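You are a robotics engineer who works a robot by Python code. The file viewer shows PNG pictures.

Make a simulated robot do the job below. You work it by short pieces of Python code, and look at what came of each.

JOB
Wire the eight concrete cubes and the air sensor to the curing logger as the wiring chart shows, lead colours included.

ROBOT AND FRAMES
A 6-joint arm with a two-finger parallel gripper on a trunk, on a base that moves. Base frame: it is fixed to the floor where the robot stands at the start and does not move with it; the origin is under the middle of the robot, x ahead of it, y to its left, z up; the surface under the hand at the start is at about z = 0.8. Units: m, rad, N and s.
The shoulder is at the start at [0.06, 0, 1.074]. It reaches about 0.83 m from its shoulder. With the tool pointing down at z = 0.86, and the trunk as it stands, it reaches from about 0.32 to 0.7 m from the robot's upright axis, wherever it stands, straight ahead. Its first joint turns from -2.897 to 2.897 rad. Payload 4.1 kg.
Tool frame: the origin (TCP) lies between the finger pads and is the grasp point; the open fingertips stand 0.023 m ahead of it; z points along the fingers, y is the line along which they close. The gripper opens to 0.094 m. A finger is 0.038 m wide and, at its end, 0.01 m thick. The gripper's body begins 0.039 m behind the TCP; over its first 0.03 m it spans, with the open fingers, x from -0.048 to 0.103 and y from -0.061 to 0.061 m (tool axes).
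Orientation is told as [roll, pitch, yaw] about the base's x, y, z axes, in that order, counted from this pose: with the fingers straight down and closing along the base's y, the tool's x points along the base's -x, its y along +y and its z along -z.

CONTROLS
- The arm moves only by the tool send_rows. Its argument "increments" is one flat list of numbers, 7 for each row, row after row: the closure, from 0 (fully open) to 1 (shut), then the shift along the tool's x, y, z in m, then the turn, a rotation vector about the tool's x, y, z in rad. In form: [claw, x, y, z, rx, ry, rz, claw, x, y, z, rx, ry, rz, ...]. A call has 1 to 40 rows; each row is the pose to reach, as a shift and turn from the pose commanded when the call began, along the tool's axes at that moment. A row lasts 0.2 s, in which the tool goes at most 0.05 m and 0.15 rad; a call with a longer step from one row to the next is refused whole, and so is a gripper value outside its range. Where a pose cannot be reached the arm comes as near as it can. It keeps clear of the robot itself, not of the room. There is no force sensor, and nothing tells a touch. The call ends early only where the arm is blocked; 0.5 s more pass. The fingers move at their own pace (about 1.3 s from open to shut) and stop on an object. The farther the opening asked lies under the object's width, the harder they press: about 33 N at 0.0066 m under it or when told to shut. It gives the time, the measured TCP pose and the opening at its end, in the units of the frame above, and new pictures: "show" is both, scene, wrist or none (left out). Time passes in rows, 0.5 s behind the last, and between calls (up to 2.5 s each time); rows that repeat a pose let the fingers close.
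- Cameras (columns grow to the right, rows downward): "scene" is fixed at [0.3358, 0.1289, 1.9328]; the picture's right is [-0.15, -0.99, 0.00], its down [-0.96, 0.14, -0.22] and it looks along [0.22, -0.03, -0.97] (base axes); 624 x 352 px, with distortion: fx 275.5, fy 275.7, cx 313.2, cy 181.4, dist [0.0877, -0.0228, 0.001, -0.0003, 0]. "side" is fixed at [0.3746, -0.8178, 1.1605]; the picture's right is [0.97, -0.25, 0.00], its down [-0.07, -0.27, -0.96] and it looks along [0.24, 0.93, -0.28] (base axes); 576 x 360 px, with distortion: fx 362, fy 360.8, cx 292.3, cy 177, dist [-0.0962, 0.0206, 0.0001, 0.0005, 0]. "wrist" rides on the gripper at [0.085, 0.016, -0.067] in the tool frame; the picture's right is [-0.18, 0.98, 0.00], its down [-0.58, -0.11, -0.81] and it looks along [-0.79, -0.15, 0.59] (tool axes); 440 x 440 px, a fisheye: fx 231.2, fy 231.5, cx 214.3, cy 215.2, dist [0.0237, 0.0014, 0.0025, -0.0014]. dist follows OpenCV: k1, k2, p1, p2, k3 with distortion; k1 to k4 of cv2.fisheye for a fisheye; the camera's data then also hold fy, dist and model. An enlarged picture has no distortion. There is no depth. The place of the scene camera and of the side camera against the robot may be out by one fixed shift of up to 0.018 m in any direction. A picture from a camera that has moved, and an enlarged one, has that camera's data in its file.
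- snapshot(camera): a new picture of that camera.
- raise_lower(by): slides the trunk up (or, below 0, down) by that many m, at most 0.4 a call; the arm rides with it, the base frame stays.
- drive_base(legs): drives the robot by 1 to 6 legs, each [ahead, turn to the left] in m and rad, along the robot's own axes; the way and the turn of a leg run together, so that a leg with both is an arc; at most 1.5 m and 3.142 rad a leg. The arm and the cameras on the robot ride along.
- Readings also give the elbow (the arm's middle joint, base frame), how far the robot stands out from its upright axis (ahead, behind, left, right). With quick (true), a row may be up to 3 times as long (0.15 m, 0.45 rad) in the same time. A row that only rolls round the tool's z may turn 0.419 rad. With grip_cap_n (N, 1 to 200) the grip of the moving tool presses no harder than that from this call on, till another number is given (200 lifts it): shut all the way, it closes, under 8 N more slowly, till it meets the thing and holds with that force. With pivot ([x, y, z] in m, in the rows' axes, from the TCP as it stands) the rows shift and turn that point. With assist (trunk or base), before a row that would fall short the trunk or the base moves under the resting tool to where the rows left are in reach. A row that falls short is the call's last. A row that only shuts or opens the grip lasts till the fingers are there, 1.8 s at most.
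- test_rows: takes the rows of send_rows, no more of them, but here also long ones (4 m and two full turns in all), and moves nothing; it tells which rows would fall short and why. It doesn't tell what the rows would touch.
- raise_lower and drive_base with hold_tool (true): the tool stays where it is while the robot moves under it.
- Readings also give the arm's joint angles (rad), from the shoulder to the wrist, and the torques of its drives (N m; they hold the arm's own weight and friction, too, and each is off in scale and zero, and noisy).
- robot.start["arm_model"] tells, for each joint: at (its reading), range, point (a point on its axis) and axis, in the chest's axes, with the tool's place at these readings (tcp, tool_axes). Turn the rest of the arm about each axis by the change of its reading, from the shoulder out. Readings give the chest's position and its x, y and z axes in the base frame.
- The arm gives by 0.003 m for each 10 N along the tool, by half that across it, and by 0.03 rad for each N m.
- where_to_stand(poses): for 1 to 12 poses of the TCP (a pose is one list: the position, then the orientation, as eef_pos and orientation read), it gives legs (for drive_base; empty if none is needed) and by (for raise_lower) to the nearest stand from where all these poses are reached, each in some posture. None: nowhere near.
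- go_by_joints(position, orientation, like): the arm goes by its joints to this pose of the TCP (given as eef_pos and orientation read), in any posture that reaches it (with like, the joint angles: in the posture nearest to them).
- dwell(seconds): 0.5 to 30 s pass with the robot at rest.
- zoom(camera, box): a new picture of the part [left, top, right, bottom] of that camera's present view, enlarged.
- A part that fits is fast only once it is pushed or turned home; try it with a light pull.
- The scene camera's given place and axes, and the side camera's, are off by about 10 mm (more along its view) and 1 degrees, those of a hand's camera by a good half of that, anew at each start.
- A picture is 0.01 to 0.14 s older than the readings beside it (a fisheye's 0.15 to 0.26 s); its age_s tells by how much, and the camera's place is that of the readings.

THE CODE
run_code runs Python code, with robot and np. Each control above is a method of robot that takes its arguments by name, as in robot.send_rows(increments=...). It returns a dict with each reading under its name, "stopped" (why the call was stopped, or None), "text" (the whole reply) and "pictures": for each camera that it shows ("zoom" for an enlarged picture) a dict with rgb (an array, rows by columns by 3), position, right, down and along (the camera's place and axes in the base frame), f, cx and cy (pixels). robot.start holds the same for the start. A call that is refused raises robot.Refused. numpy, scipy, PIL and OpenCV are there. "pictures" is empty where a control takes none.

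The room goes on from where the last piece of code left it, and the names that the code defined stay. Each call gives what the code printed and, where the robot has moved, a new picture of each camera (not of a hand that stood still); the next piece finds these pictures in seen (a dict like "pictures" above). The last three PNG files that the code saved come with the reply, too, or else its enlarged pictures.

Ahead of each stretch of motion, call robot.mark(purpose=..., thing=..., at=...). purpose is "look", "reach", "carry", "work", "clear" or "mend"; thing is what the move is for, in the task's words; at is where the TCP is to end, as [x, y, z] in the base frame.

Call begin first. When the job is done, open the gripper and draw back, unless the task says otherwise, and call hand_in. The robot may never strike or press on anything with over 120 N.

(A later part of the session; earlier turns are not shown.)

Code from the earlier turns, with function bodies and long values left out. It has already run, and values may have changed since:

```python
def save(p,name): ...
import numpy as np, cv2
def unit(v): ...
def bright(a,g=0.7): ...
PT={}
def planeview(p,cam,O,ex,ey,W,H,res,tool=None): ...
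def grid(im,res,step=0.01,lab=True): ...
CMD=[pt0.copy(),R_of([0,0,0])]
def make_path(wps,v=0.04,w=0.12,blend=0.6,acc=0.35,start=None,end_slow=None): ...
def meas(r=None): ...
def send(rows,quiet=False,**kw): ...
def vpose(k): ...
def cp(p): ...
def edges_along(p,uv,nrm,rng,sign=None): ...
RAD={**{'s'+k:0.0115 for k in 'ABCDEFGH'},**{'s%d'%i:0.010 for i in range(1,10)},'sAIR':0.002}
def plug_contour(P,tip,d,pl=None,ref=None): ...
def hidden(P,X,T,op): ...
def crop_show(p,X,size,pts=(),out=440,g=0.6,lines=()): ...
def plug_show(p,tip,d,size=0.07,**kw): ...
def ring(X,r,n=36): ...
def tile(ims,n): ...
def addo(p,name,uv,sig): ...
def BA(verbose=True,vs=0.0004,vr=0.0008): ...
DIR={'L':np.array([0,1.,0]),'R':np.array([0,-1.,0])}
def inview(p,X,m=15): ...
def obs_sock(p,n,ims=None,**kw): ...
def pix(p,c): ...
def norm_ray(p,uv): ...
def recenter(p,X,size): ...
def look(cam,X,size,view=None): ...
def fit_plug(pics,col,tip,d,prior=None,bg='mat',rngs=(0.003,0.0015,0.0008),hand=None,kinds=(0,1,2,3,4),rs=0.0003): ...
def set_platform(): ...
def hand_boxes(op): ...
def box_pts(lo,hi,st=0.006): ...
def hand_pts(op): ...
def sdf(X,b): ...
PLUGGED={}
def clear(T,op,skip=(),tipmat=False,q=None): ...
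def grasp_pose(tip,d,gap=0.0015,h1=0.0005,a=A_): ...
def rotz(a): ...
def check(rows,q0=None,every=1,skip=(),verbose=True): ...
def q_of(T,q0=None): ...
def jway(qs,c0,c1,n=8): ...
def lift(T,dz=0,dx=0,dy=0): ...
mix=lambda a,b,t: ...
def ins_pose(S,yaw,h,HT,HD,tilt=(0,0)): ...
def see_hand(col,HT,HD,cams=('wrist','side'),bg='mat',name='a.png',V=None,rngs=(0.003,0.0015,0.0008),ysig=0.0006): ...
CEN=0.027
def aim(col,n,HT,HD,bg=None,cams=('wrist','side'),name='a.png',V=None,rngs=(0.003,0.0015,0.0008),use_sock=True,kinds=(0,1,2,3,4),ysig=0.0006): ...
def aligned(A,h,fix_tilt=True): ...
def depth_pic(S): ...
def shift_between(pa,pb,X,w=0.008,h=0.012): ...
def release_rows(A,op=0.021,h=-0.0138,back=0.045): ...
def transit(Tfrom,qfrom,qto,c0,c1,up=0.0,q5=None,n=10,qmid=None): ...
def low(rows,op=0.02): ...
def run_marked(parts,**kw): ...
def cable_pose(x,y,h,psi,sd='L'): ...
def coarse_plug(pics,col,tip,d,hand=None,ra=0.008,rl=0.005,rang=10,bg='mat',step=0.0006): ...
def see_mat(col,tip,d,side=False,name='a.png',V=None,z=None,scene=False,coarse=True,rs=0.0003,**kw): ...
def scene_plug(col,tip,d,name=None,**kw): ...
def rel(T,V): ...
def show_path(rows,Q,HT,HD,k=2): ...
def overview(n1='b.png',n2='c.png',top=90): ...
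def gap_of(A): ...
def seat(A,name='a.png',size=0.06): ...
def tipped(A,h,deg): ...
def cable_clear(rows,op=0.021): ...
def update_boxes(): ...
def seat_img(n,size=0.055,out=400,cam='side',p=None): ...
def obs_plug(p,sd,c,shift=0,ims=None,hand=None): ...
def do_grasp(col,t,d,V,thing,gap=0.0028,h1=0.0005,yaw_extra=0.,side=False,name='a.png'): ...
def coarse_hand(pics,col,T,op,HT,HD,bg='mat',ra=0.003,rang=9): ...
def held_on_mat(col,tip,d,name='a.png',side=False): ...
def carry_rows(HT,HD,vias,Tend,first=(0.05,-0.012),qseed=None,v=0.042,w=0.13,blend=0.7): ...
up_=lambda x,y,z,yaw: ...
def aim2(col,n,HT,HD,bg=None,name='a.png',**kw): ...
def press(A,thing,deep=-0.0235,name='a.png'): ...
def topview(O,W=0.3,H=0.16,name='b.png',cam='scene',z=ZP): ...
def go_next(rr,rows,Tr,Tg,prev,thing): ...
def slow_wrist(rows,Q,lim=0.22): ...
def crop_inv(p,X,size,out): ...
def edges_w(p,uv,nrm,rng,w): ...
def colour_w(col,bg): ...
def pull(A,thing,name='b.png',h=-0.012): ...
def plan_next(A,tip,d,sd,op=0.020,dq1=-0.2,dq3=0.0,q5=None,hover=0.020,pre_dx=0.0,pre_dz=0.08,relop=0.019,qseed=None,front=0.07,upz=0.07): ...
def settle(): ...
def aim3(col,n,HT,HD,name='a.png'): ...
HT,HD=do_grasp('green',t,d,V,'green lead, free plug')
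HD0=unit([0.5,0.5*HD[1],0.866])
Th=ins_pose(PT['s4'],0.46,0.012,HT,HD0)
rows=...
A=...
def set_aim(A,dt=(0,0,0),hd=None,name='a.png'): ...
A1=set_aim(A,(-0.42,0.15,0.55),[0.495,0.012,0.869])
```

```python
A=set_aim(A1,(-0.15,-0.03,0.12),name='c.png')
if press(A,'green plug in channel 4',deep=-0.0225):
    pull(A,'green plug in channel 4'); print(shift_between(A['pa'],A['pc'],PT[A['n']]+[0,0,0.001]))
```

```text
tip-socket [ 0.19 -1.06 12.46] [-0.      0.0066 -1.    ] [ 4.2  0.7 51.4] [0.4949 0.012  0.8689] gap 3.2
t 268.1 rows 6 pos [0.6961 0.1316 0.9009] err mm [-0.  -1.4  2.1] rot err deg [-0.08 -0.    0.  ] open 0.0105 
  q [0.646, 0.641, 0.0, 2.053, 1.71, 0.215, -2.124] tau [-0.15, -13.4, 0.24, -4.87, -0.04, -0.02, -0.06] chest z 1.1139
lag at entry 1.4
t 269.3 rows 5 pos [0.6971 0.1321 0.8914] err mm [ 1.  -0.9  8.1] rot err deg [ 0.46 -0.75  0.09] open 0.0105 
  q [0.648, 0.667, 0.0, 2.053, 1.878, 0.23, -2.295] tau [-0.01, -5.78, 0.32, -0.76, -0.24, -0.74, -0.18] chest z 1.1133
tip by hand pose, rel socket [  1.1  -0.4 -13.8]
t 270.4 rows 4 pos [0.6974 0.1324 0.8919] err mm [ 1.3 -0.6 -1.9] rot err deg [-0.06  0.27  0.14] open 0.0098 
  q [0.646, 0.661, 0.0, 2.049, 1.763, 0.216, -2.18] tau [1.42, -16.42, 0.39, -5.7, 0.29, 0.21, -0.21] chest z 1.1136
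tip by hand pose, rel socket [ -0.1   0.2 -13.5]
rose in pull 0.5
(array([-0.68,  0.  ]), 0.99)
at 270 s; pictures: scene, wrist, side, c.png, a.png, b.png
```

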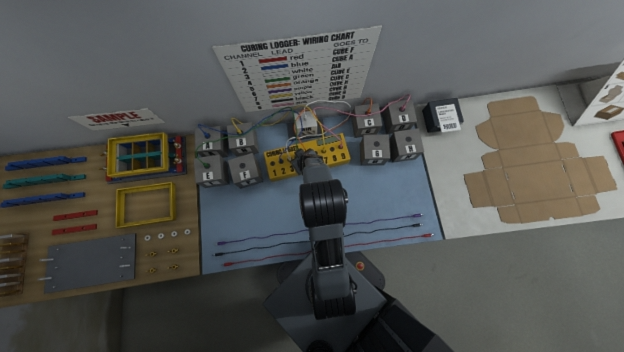

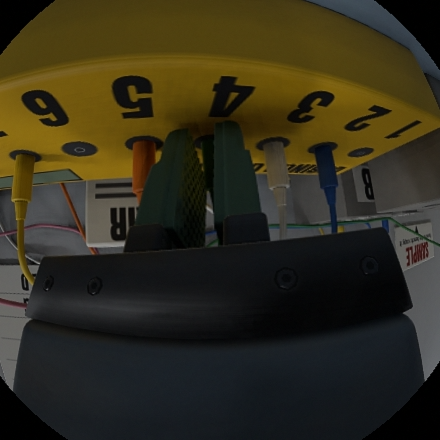

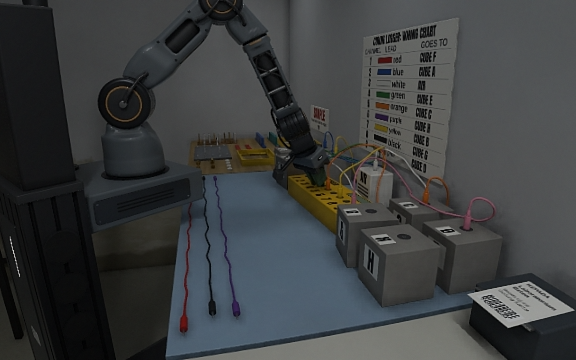

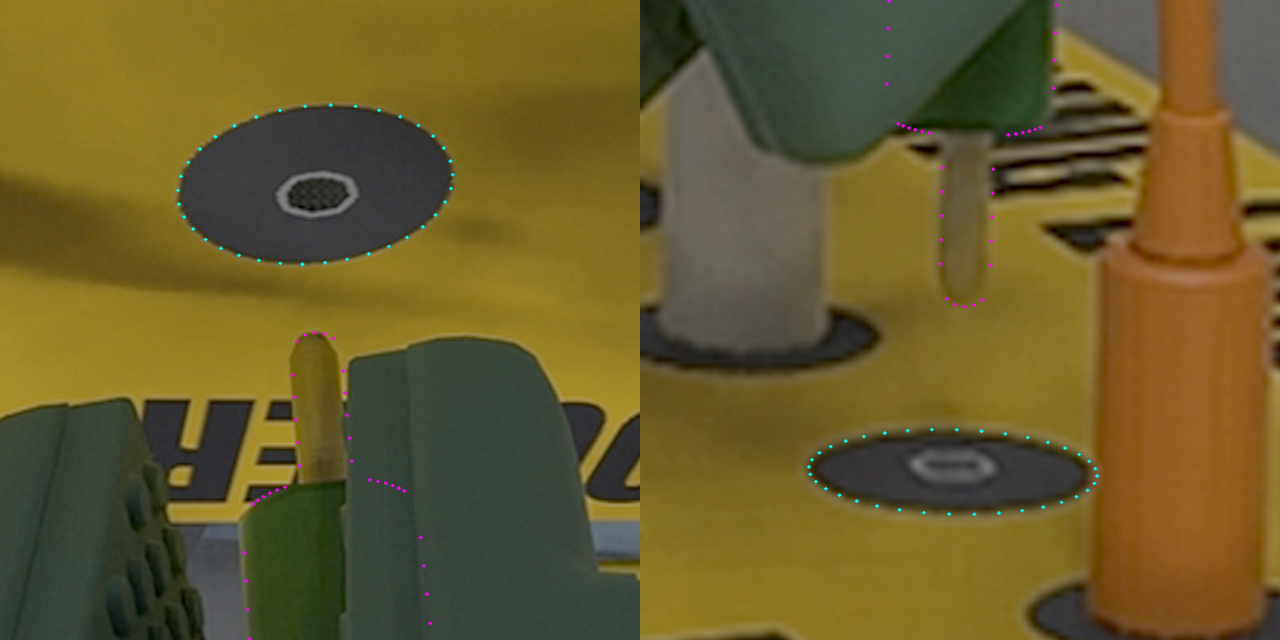

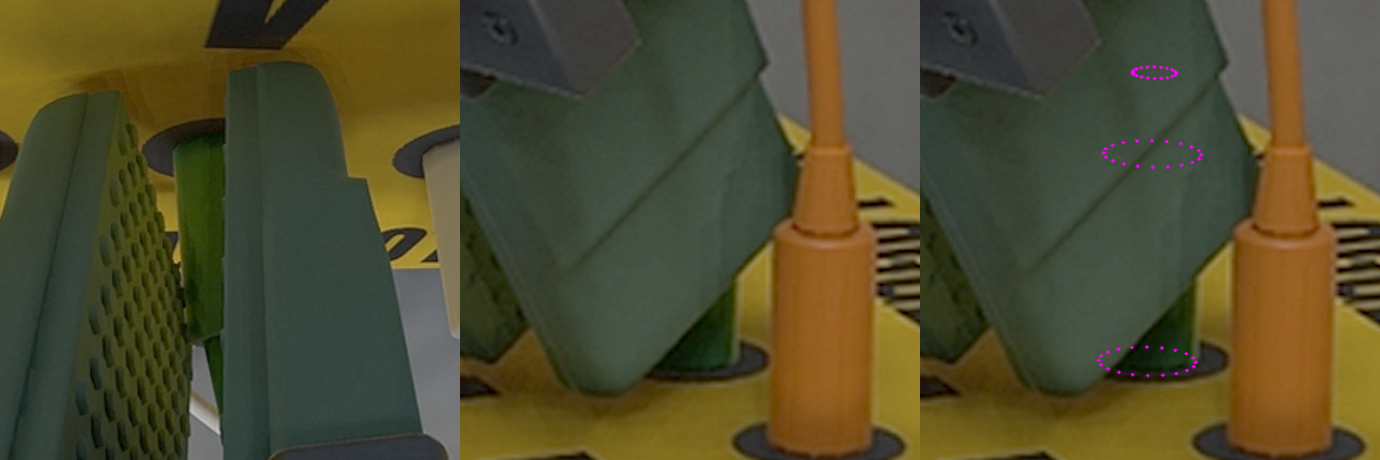

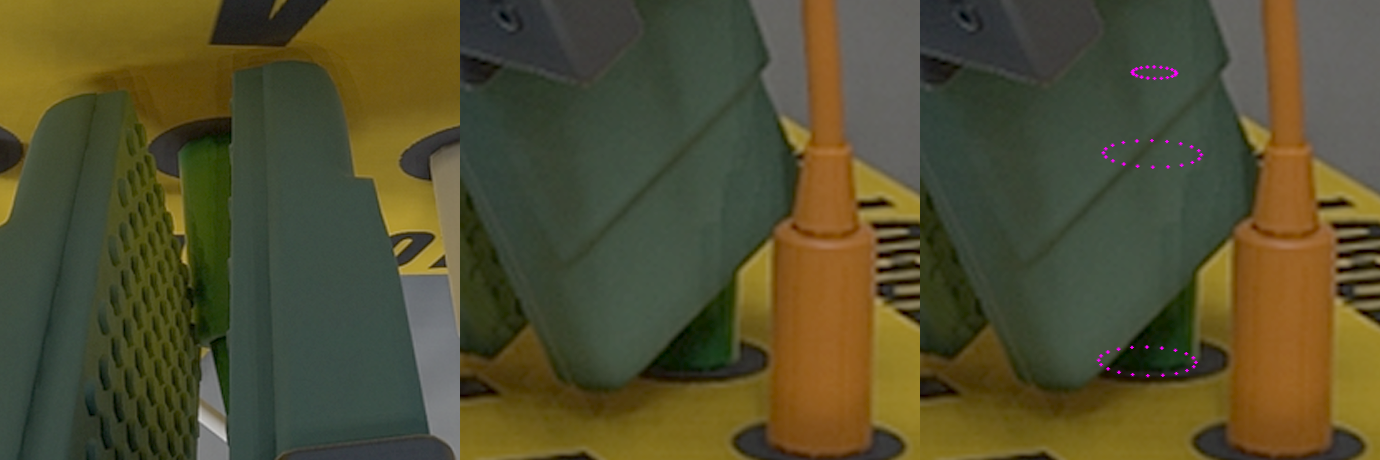

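```python
PLUGGED['s4']='green'
t,d=scene_plug('purple',PT['pLpurple']+CEN*DIR['L'],DIR['L'],'a.png',ra=0.004,rl=0.004,rang=6)
rr,rows,Tr,Tg,Q=plan_next(A,t,d,'L',op=0.019,dq1=-0.3,dq3=0.15,relop=0.018)
print(len(rr),len(rows),np.abs(np.diff(Q,axis=0)).max(0).round(2))
```

```text
purple scene: tip [0.4208 0.5163 0.8056] dir [-0.0006  1.     -0.0001] [('scene', 42, 36, 0.06, 5.54)]
rows 25 step 0.034 0.135 max dq [0.05 0.12 0.09 0.14 0.04 0.13] limit margin [2.17 1.14 0.17 0.44 0.94 0.82] min|q5| 0.22 clear (16.7, 's5', 'tip-', 0) q end [-0.2   0.92  0.    2.25  2.42  1.07 -0.02]
low over back [0.864 0.874 0.894 0.93    nan   nan   nan   nan   nan   nan   nan   nan   nan   nan   nan   nan   nan   nan   nan   nan   nan   nan   nan   nan   nan   nan
   nan]
final clear [(10.4, 'mat', 'sidebox'), (55.0, 'mat', 'wrist'), (108.3, 'platform', 'wrist')]
[0.6787 0.125  0.9234] [ 0.45  0.21 -0.87] [ 0.66  0.55  0.    2.13  1.63  0.22 -2.05]
[0.6236 0.1425 0.965 ] [ 0.43  0.3  -0.85] [ 0.66  0.33  0.    2.33  1.51  0.31 -1.77]
[0.5985 0.2204 0.9694] [ 0.37  0.47 -0.8 ] [ 0.51  0.32  0.    2.37  1.66  0.43 -1.44]
[0.5677 0.289  0.9696] [ 0.29  0.61 -0.74] [ 0.36  0.35  0.    2.39  1.82  0.54 -1.12]
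[0.5326 0.3492 0.9646] [ 0.2   0.72 -0.67] [ 0.21  0.4   0.    2.4   1.97  0.66 -0.8 ]
[0.4945 0.4008 0.9527] [ 0.12  0.79 -0.6 ] [ 0.06  0.48  0.    2.39  2.11  0.77 -0.48]
[0.4534 0.4437 0.9314] [ 0.04  0.84 -0.54] [-0.09  0.6   0.    2.37  2.26  0.89 -0.16]
[0.4215 0.4694 0.8871] [ 0.    0.87 -0.5 ] [-0.19  0.78  0.    2.31  2.39  1.01  0.03]
[0.4208 0.4699 0.8485] [-0.    0.87 -0.5 ] [-0.2   0.92  0.    2.25  2.42  1.07 -0.02]
3 27 [0.05 0.12 0.   0.09 0.14 0.04 0.13]
at 270 s; pictures: a.png
```

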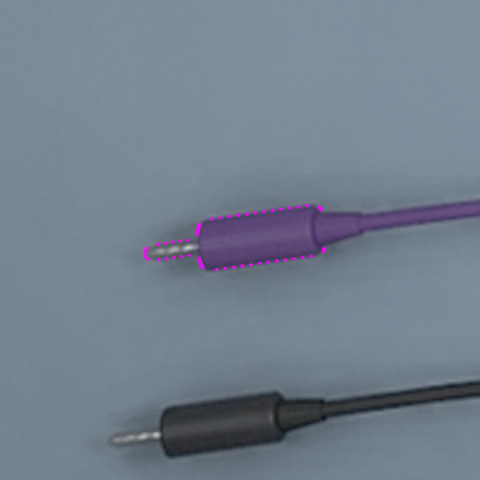

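```python
go_next(rr,rows,Tr,Tg,'green plug in channel 4','purple lead, left plug')
settle()
t,d,V=see_mat('purple',t,d)
save(np.hstack([seat_img('s3'),seat_img('s4'),seat_img('s5')]),'b.png')
```

```text
t 271.4 rows 3 pos [0.6971 0.1323 0.8918] err mm [ 1.  -0.7 -0.2] rot err deg [-0.03 -0.23  0.14] open 0.018 
  q [0.644, 0.661, 0.0, 2.053, 1.826, 0.216, -2.243] tau [0.04, -15.01, 0.5, -5.03, 0.12, 0.31, -0.13] chest z 1.1138
t 277.3 rows 27 pos [0.4197 0.4702 0.8495] err mm [-1.1  0.3  1. ] rot err deg [0.05 0.23 0.01] open 0.0189 
  q [-0.195, 0.915, 0.0, 2.253, 2.423, 1.068, -0.017] tau [-0.1, -14.9, 0.38, -1.69, -0.06, 0.9, -0.09] chest z 1.1138
tip [0.422  0.516  0.8056] dir [0.0061 1.     0.0006] [('wrist', 31, 31, 0.07, 5.81)] 
 in tool: tip [-14.1   2.1  63.3] dir [0.4991 0.0033 0.8665] pose-cmd [-0.9 -1.8  0.9]
at 278 s; pictures: scene, wrist, side, a.png, b.png
```

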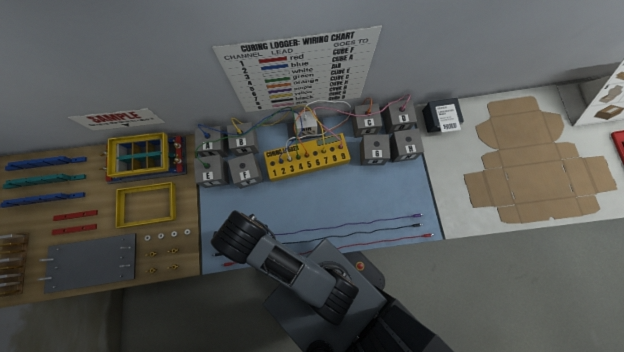

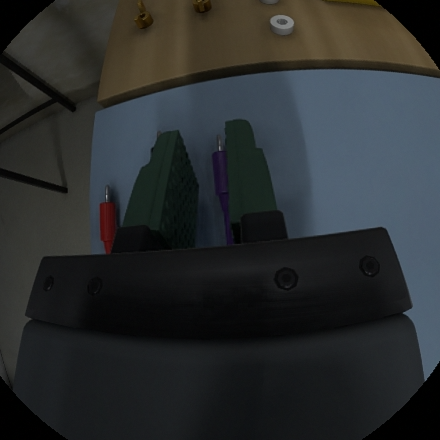

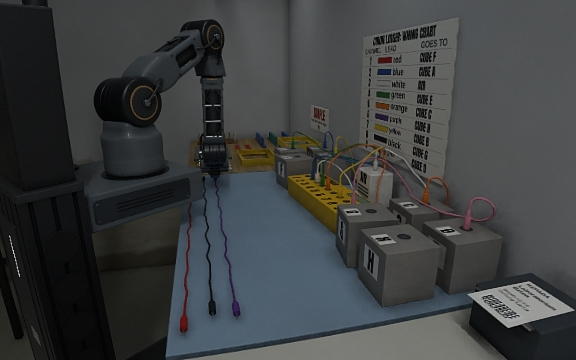

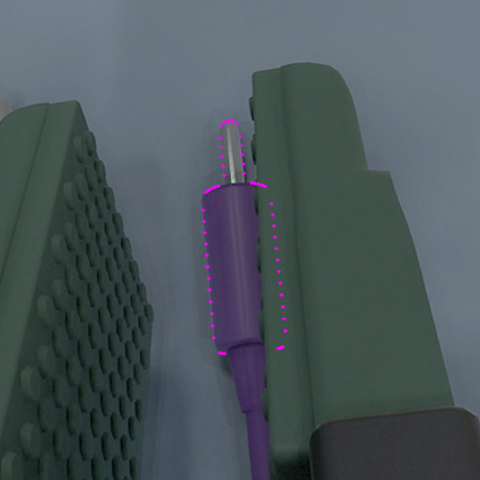

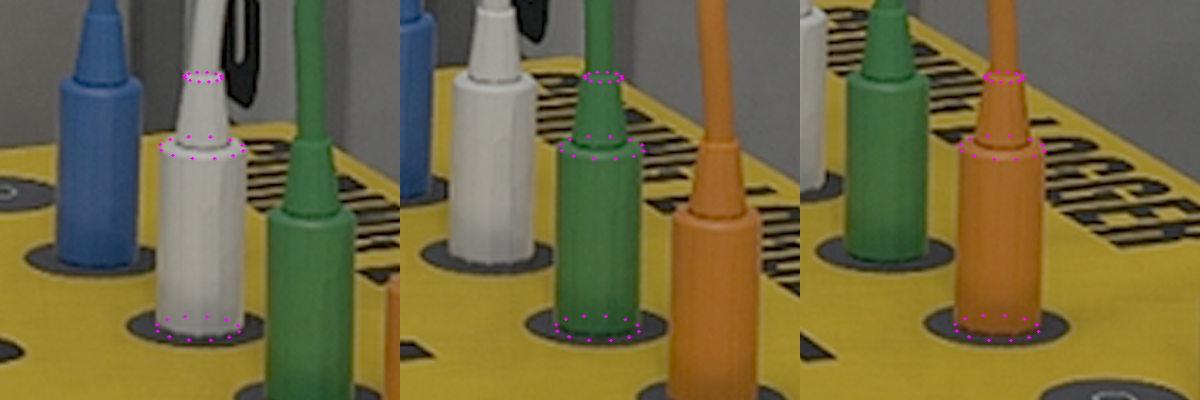

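```python
HT,HD=do_grasp('purple',t,d,V,'purple lead, left plug',gap=0.0028)
HD0=unit([0.5,0.5*HD[1],0.866])
Th=ins_pose(PT['sH'],-0.05,0.012,HT,HD0)
print(clear(ins_pose(PT['sH'],-0.05,-0.014,HT,HD0),0.02,skip=['sH']))
rows,Q=carry_rows(HT,HD0,[(0.2,0.08,-0.06),up_(0.59,0.07,1.10,0.0),up_(0.615,-0.14,1.08,-0.05),up_(0.68,-0.285,1.02,-0.05)],Th,first=(0.05,0.0))
show_path(rows,Q,HT,HD0,2); print(len(rows),np.abs(np.diff(Q,axis=0)).max(0).round(2))
```

```text
clear [(10.4, 'mat', 'sidebox'), (55.0, 'mat', 'wrist'), (108.2, 'platform', 'wrist')]
t 279.6 rows 6 pos [0.4216 0.4692 0.8285] err mm [-0.8 -1.8  0.6] rot err deg [0.16 0.14 0.02] open 0.0102 
  q [-0.194, 0.988, 0.0, 2.21, 2.436, 1.091, -0.038] tau [0.2, -14.46, 0.3, -1.78, -0.11, 1.0, -0.1] chest z 1.1138
[('wrist', 20, 19, 0.06, 5.85)] in tool: tip [ 3.6  0.1 52. ] dir [0.4968 0.0044 0.8679] gap 3.5 pose-cmd [-0.2 -1.8  0.4]
[(3.5, 'H', 'tip+'), (58.6, 'G', 'tip+'), (67.2, 'D', 'tip+')]
rows 36 step 0.043 0.132 max dq [0.13 0.12 0.14 0.19 0.04 0.2 ] limit margin [1.4  1.07 0.22 0.42 0.92 1.77] min|q5| 0.57 clear (29.6, 'H', 'tip+', 35) q end [ 1.44  0.85  0.    1.38  0.64  0.6  -1.23]
[0.423 0.518 0.808] [0.01 1.   0.  ] [-0.2   0.98  0.    2.21  2.44  1.08 -0.04]
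[0.426 0.517 0.85 ] [0. 1. 0.] [-0.18  0.84  0.    2.28  2.39  1.03  0.02]
[0.453 0.502 0.919] [-0.06  1.    0.02] [-0.06  0.62  0.    2.31  2.12  0.95  0.16]
[0.482 0.459 0.971] [-0.19  0.98 -0.05] [0.09 0.41 0.   2.32 1.76 0.87 0.24]
[0.504 0.41  0.995] [-0.28  0.94 -0.19] [0.21 0.27 0.   2.33 1.46 0.82 0.24]
[0.523 0.359 1.009] [-0.32  0.87 -0.37] [0.31 0.15 0.   2.33 1.21 0.77 0.21]
[0.541 0.307 1.021] [-0.32  0.77 -0.55] [0.4  0.05 0.   2.34 0.97 0.73 0.16]
[0.557 0.252 1.033] [-0.28  0.64 -0.71] [ 0.48 -0.04  0.    2.34  0.75  0.69  0.11]
[0.571 0.196 1.049] [-0.21  0.47 -0.86] [ 0.56 -0.13  0.    2.34  0.53  0.66  0.04]
[0.582 0.14  1.069] [-0.12  0.28 -0.95] [ 0.64 -0.21  0.    2.35  0.32  0.63 -0.03]
[0.588 0.084 1.092] [-0.03  0.07 -1.  ] [ 0.72 -0.28  0.    2.35  0.14  0.59 -0.13]
[0.597 0.009 1.094] [-0.  0. -1.] [ 0.95 -0.23  0.    2.31  0.26  0.57 -0.48]
[ 0.607 -0.074  1.086] [ 0.  0. -1.] [ 1.19 -0.08  0.    2.19  0.43  0.61 -0.81]
[ 0.623 -0.155  1.072] [ 0.  0. -1.] [ 1.35  0.12  0.    2.01  0.52  0.65 -1.01]
[ 0.654 -0.228  1.044] [ 0. -0. -1.] [ 1.42  0.37  0.    1.77  0.56  0.68 -1.11]
[ 0.687 -0.285  1.002] [ 0. -0. -1.] [ 1.46  0.61  0.    1.52  0.56  0.7  -1.14]
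[ 0.714 -0.301  0.94 ] [ 0. -0. -1.] [ 1.44  0.8   0.    1.4   0.6   0.64 -1.18]
[ 0.716 -0.302  0.913] [ 0. -0. -1.] [ 1.44  0.85  0.    1.38  0.64  0.6  -1.22]
36 [0.13 0.12 0.   0.14 0.19 0.04 0.2 ]
at 280 s; pictures: scene, wrist, side, a.png
```

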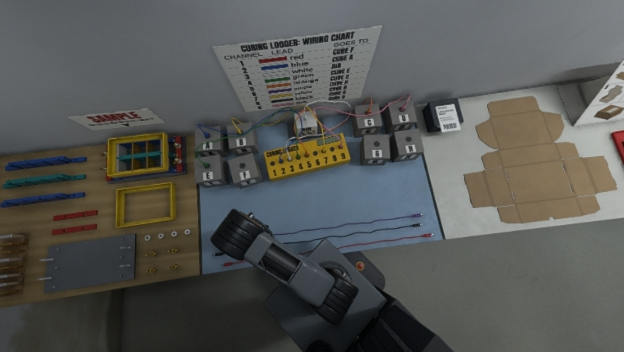

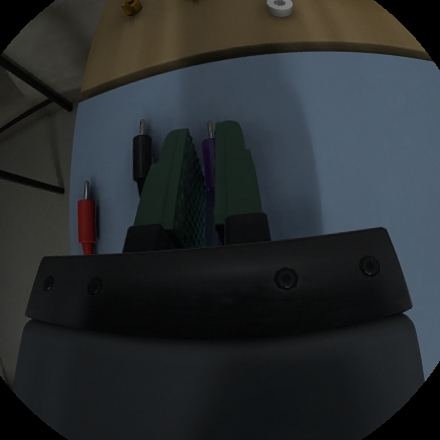

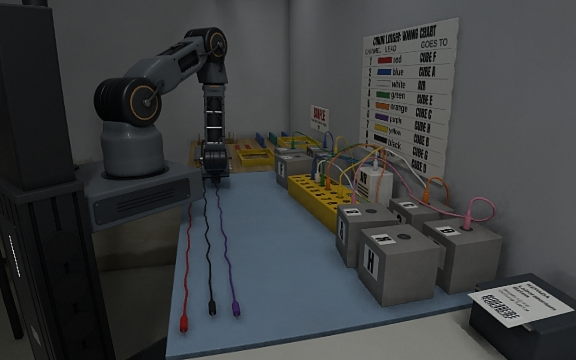

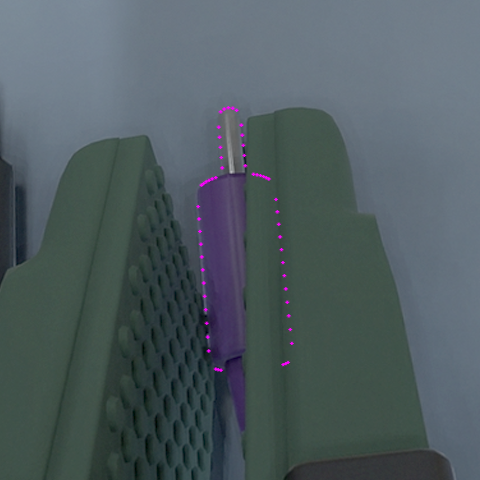

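```python
robot.mark(purpose='carry',thing='purple plug to cube H',at=list(map(float,Th[0])))
send(rows); settle()
A=aim3('purple','sH',HT,HD)
overview()
```

```text
t 287.3 rows 36 pos [ 0.6944 -0.3018  0.9591] err mm [ 1.1 -0.9  0.5] rot err deg [ 0.02 -0.08  0.29] open 0.0098 
  q [1.445, 0.853, 0.0, 1.379, 0.639, 0.607, -1.227] tau [0.23, -18.97, 0.28, -7.73, 0.27, -0.18, -0.1] chest z 1.1137
socket n 72 r 11.99 rms 0.07 view shift [ 0.1 -0.   0.1]
tip-socket mm [ 0.43 -1.25 12.87] dir [ 0.002   0.0045 -1.    ] [('wrist', 20, 20, 0.05, 5.77), ('side', 32, 32, 0.05, 5.85)] 
 in tool: tip [ 3.9  0.1 51.9] dir [0.4987 0.0048 0.8667] pose-cmd [ 0.7 -1.4  0.9]
gap 3.4
at 288 s; pictures: scene, wrist, side, a.png, b.png, c.png
```

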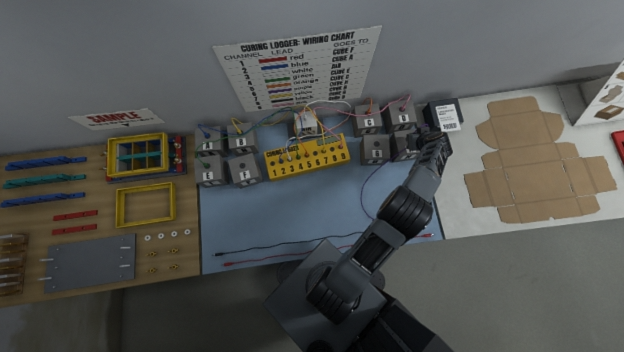

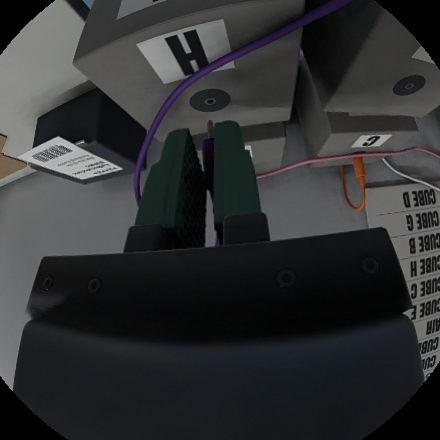

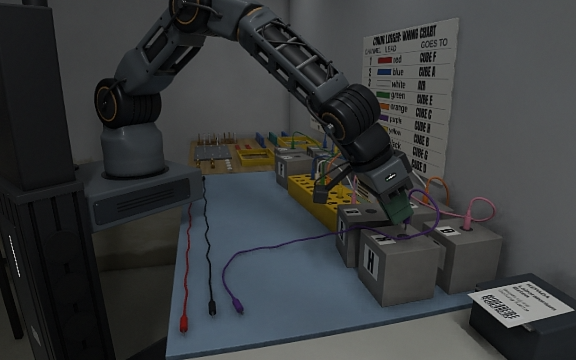

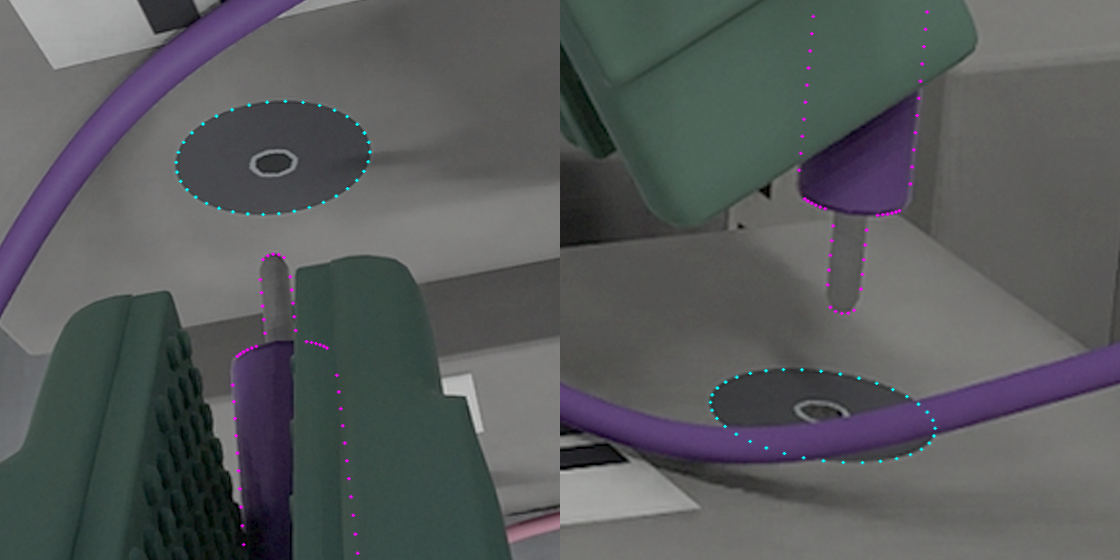

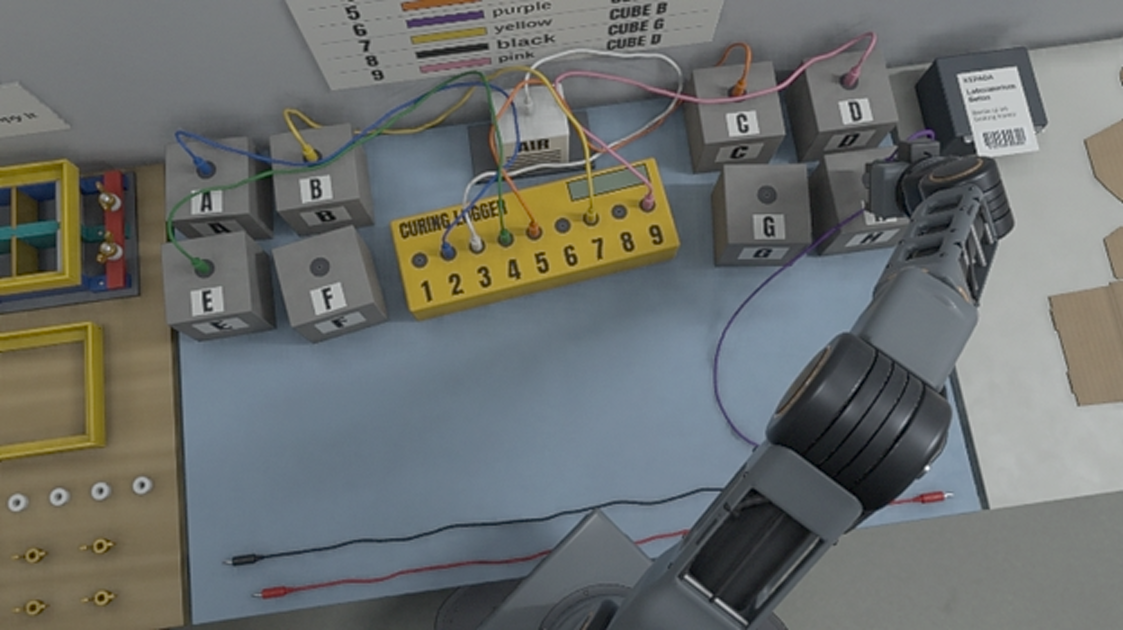

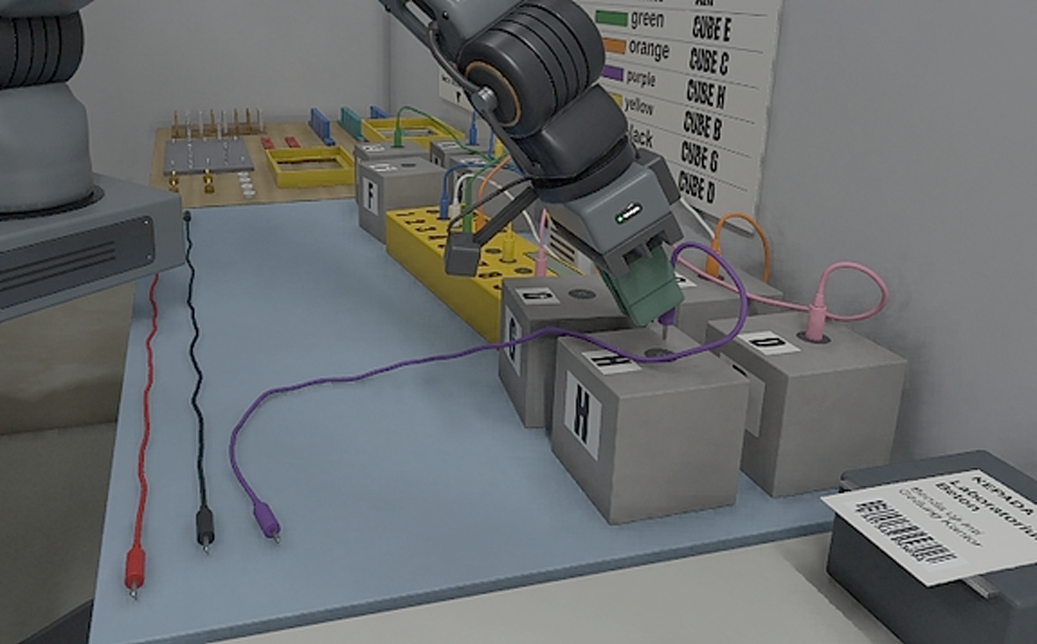

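```python
HT,HD=A['ht'],A['hd']; S=PT['sH']
print(clear(ins_pose(S,0.6,-0.014,HT,HD),0.02,skip=['sH']), q_of(ins_pose(S,0.6,-0.014,HT,HD)).round(2))
Th=ins_pose(S,0.6,0.012,HT,HD)
rows=make_path([(*ins_pose(S+[0,-0.008,0],0.15,0.05,HT,HD),1.0),(*ins_pose(S+[0,-0.02,0],0.45,0.065,HT,HD),1.0),(*ins_pose(S+[0,-0.015,0],0.7,0.05,HT,HD),1.0),(*Th,1.0,0.4)],v=0.03,w=0.11,blend=0.7)
Q=check(rows); show_path(rows,Q,HT,HD,1)
```

```text
[(3.5, 'H', 'tip+'), (57.8, 'D', 'tip-'), (61.9, 'G', 'tip+')] [ 1.5   1.12  0.    0.96  0.6   1.08 -1.75]
rows 13 step 0.018 0.114 max dq [0.02 0.06 0.11 0.02 0.12 0.08] limit margin [1.35 0.95 0.75 2.22 0.74 1.28] min|q5| 0.61 clear (29.6, 'H', 'tip+', 12) q end [ 1.5   1.07  0.    0.96  0.59  1.11 -1.72]
[ 0.716 -0.302  0.914] [ 0.  0. -1.] [ 1.44  0.85  0.    1.38  0.64  0.61 -1.23]
[ 0.716 -0.305  0.924] [ 0.  0. -1.] [ 1.45  0.85  0.    1.34  0.63  0.67 -1.27]
[ 0.716 -0.309  0.942] [ 0.  0. -1.] [ 1.47  0.86  0.    1.27  0.61  0.78 -1.34]
[ 0.716 -0.313  0.953] [ 0.  0. -1.] [ 1.49  0.89  0.    1.18  0.59  0.9  -1.41]
[ 0.716 -0.318  0.959] [ 0.  0. -1.] [ 1.5   0.94  0.    1.07  0.58  1.01 -1.49]
[ 0.716 -0.32   0.961] [-0. -0. -1.] [ 1.51  0.99  0.    0.96  0.57  1.11 -1.56]
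[ 0.716 -0.319  0.957] [-0. -0. -1.] [ 1.52  1.05  0.    0.86  0.56  1.21 -1.64]
[ 0.716 -0.317  0.95 ] [-0. -0. -1.] [ 1.51  1.1   0.    0.79  0.55  1.27 -1.7 ]
[ 0.716 -0.313  0.94 ] [ 0.  0. -1.] [ 1.51  1.11  0.    0.81  0.55  1.25 -1.72]
[ 0.716 -0.309  0.929] [ 0. -0. -1.] [ 1.51  1.09  0.    0.87  0.56  1.19 -1.72]
[ 0.716 -0.305  0.919] [-0. -0. -1.] [ 1.5   1.08  0.    0.93  0.58  1.14 -1.72]
[ 0.716 -0.302  0.913] [ 0.  0. -1.] [ 1.5   1.07  0.    0.96  0.58  1.11 -1.72]
[ 0.716 -0.302  0.912] [-0.  0. -1.] [ 1.5   1.07  0.    0.96  0.59  1.11 -1.72]
at 288 s; pictures: none, as the robot has not moved
```

```python
robot.mark(purpose='mend',thing='swing the purple cable out from under the fingers at cube H',at=list(map(float,Th[0])))
send(rows); settle()
A=aim3('purple','sH',HT,HD)
overview()
```

```text
t 290.9 rows 13 pos [ 0.6976 -0.315   0.9589] err mm [ 0.1 -0.3  0.3] rot err deg [-0.02 -0.01 -0.06] open 0.0098 
  q [1.499, 1.077, 0.0, 0.955, 0.583, 1.114, -1.716] tau [-0.08, -21.79, 0.32, -7.64, 0.51, 0.0, -0.12] chest z 1.1137
socket n 56 r 11.97 rms 0.08 view shift [ 0.3 -0.1  0.4]
tip-socket mm [ 0.56 -2.05 12.73] dir [-0.0061 -0.0137 -0.9999] [('wrist', 22, 21, 0.09, 5.81), ('side', 7, 7, 0.18, 5.8)] 
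 in tool: tip [ 3.8 -0.2 52. ] dir [ 0.5069 -0.0033  0.862 ] pose-cmd [ 0.4 -1.8  0.9]
gap 3.2
at 291 s; pictures: scene, wrist, side, a.png, b.png, c.png
```

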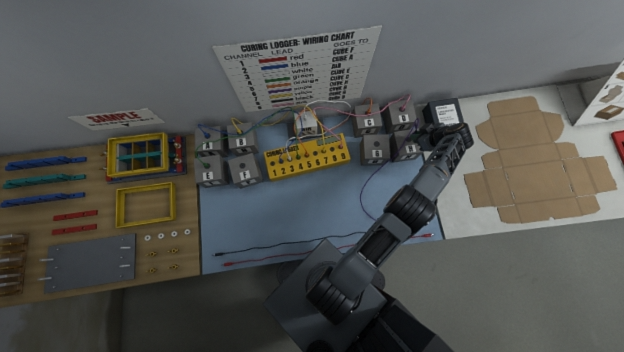

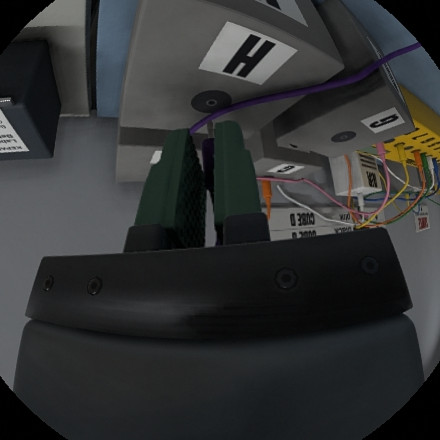

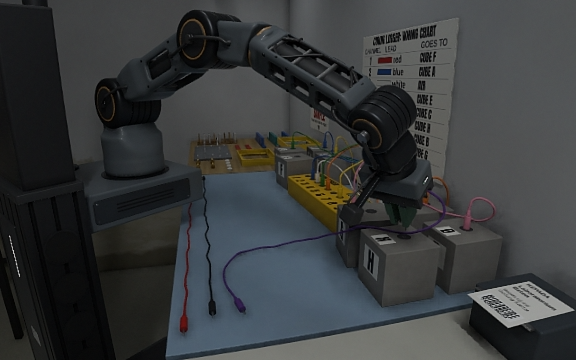

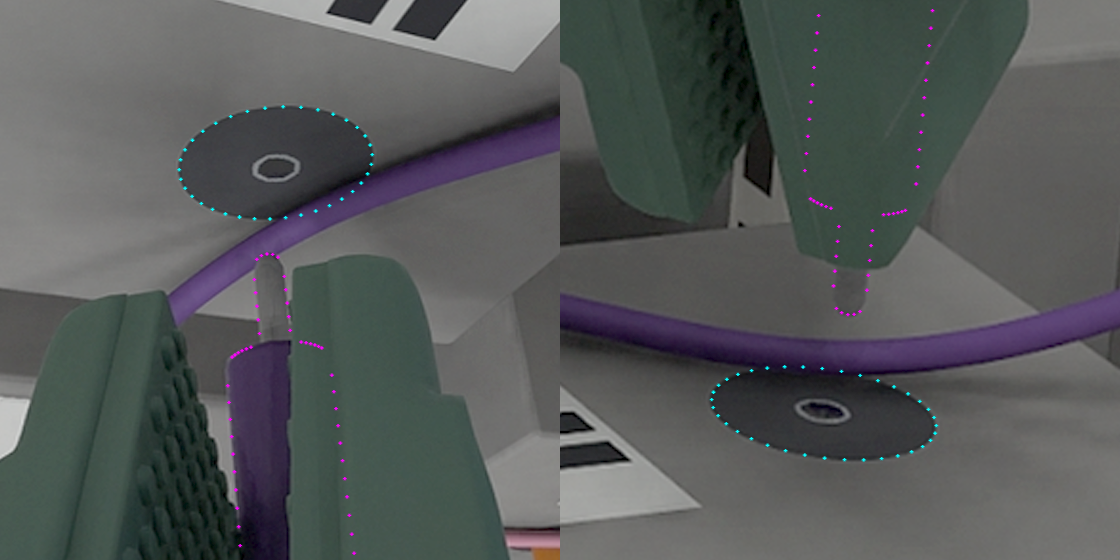

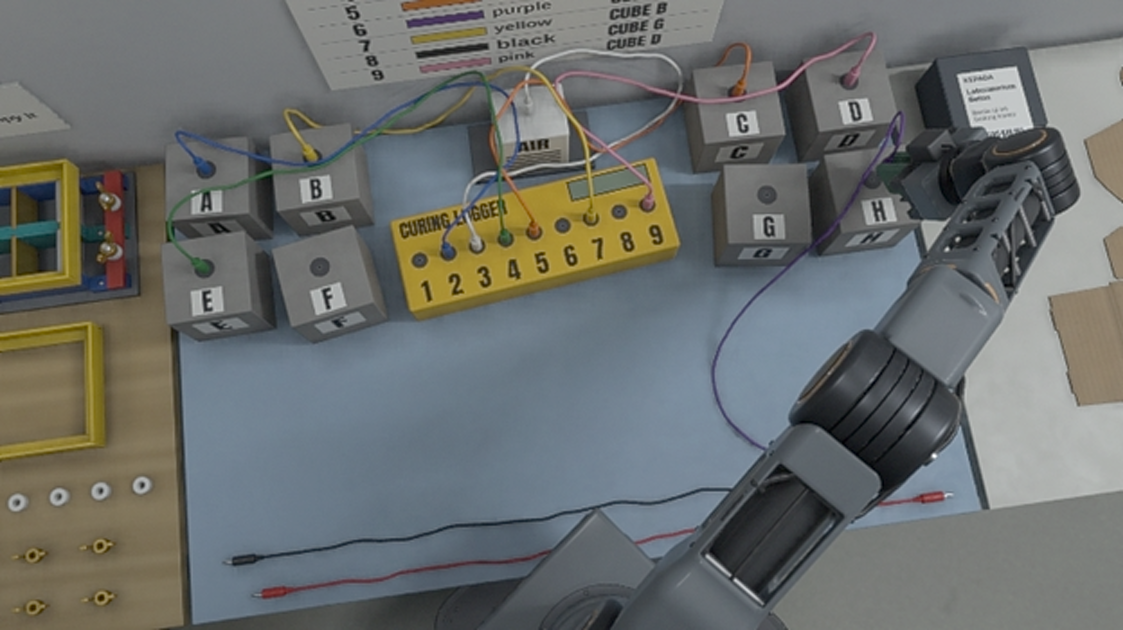

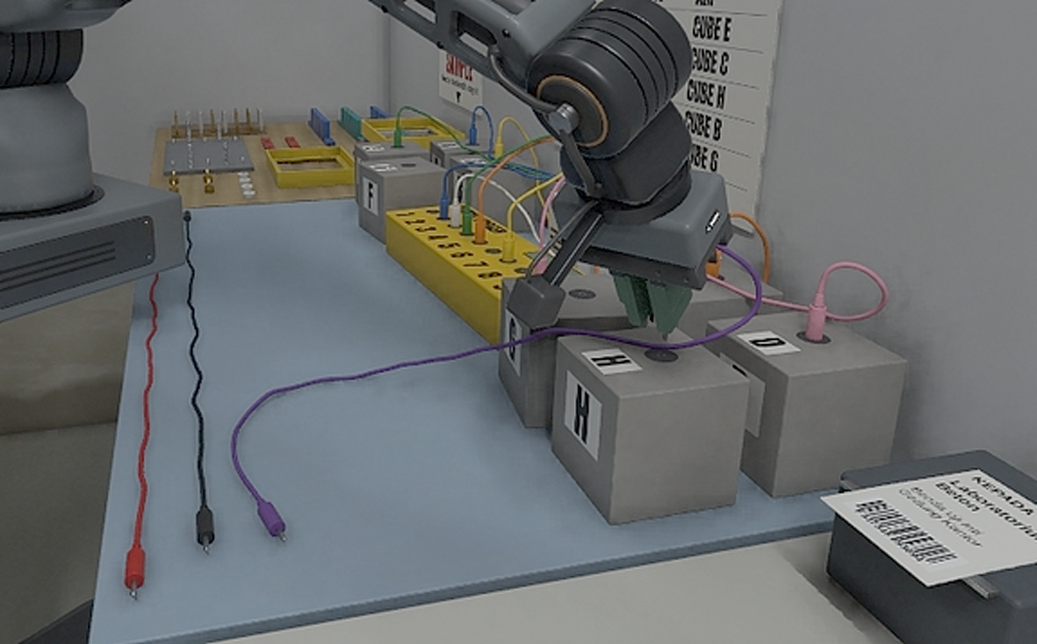

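```python
def enter(A,thing):
    robot.mark(purpose='work',thing='press '+thing+' home',at=list(map(float,aligned(A,-0.014)[0])))
    rows=make_path([(*aligned(A,0.004),1.0,0.15),(*aligned(A,-0.007),1.0,0.11)],blend=0.5); r=send(rows)
    ez=(meas()[0]-CMD[0])[2]-(vpose(A['V'])[0]-A['cmd'][0])[2]; print('lag at entry',round(ez*1000,1)); seat(A,'a.png',size=0.075); return ez<0.0045
def home(A,deep=-0.0235,name='a.png'):
    rows=make_path([(*aligned(A,deep),1.0,0.12)],blend=0.4); r=send(rows); A['pa']=seat(A,name); A['zp']=meas()[0][2]
pc=look('scene',S,0.08)
save(grid(bright(planeview(pc,'scene',S+[0,0,0.0022],[0,-1,0],[-1,0,0],700,700,0.0001),0.6),0.0001,0.005),'b.png')
print(enter(A,'purple plug in cube H'))
pc=look('scene',S,0.08)
save(grid(bright(planeview(pc,'scene',S+[0,0,0.0022],[0,-1,0],[-1,0,0],700,700,0.0001),0.6),0.0001,0.005),'c.png')
```

```text
t 293.0 rows 6 pos [ 0.6963 -0.3144  0.9405] err mm [-0.3 -1.2  1.9] rot err deg [ 0.02 -0.34 -0.06] open 0.0102 
  q [1.504, 1.107, 0.0, 0.962, 0.613, 1.091, -1.751] tau [0.29, -19.34, 0.34, -7.25, 0.13, -0.04, -0.03] chest z 1.1138
lag at entry 1.0
tip by hand pose, rel socket [-0.4  0.7 -6.2]
True
at 293 s; pictures: scene, wrist, side, b.png, a.png, c.png
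```

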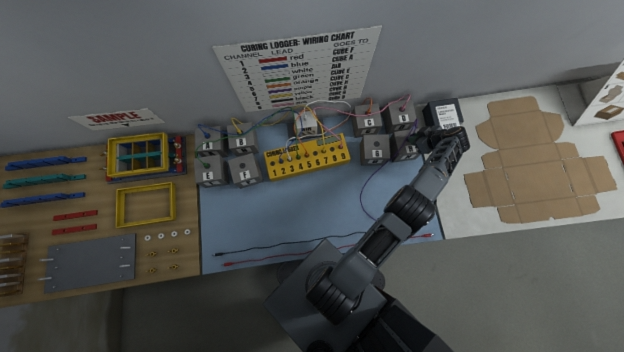

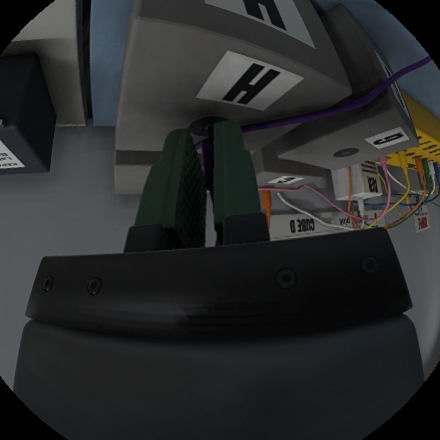

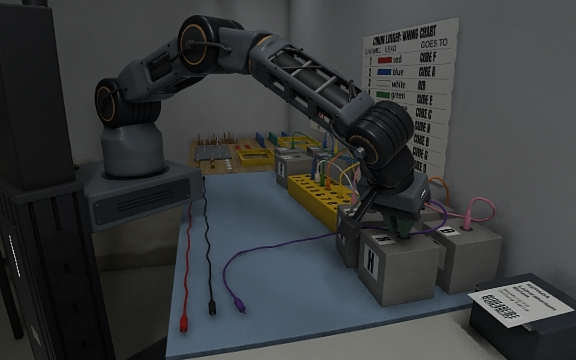

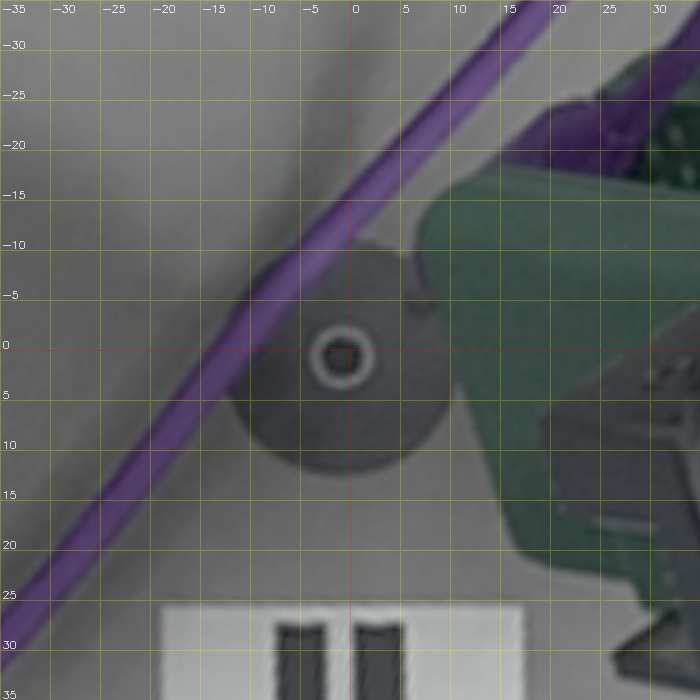

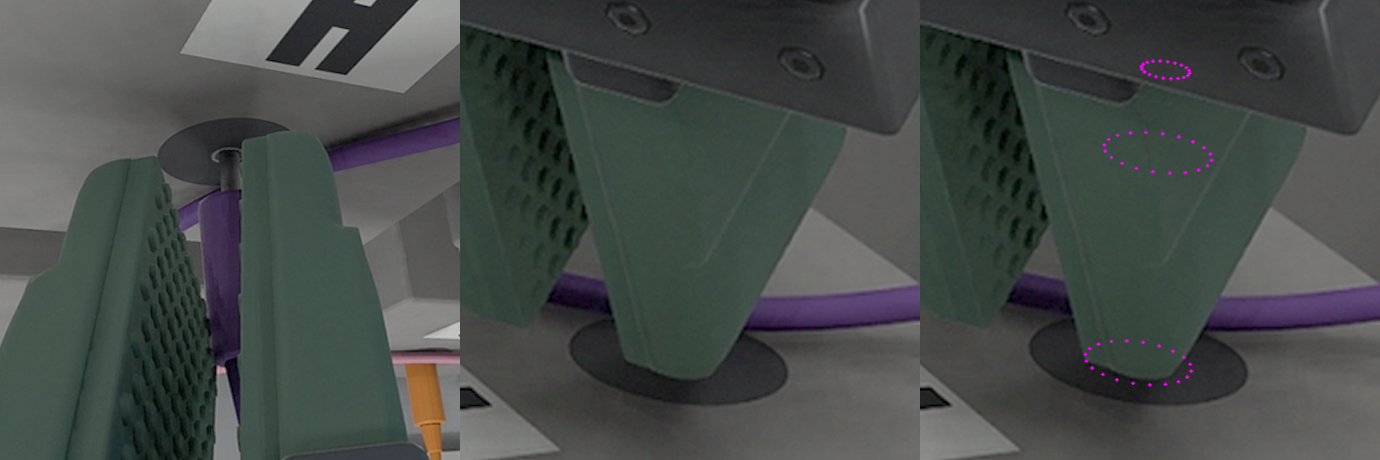

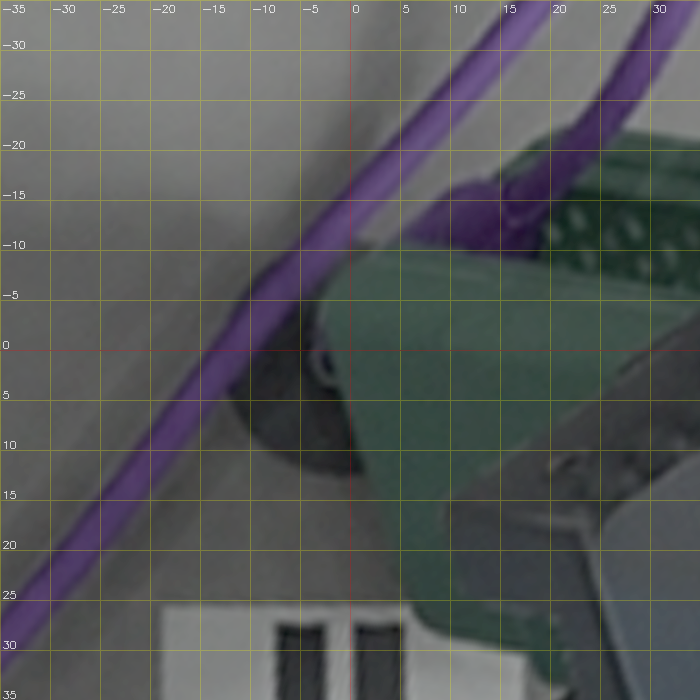

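```python
home(A,-0.0235)
pull(A,'purple plug in cube H')
```

```text
t 294.1 rows 5 pos [ 0.6973 -0.3148  0.9316] err mm [ 0.7 -1.6  9.5] rot err deg [ 0.34 -0.89  0.03] open 0.0097 
  q [1.506, 1.131, 0.0, 0.944, 0.625, 1.091, -1.763] tau [1.72, -10.74, 0.37, -3.08, -1.23, -0.86, -0.13] chest z 1.114
tip by hand pose, rel socket [  0.1   0.  -14.8]
t 295.1 rows 4 pos [ 0.6978 -0.3143  0.9321] err mm [ 1.2 -1.1 -1.5] rot err deg [-0.11  0.12 -0.08] open 0.0098 
  q [1.501, 1.119, 0.0, 0.958, 0.607, 1.084, -1.747] tau [-1.13, -23.29, 0.49, -8.36, 0.91, 0.45, -0.08] chest z 1.1136
tip by hand pose, rel socket [  0.7   0.2 -14.1]
rose in pull 0.5
at 295 s; pictures: scene, wrist, side, a.png, b.png
```

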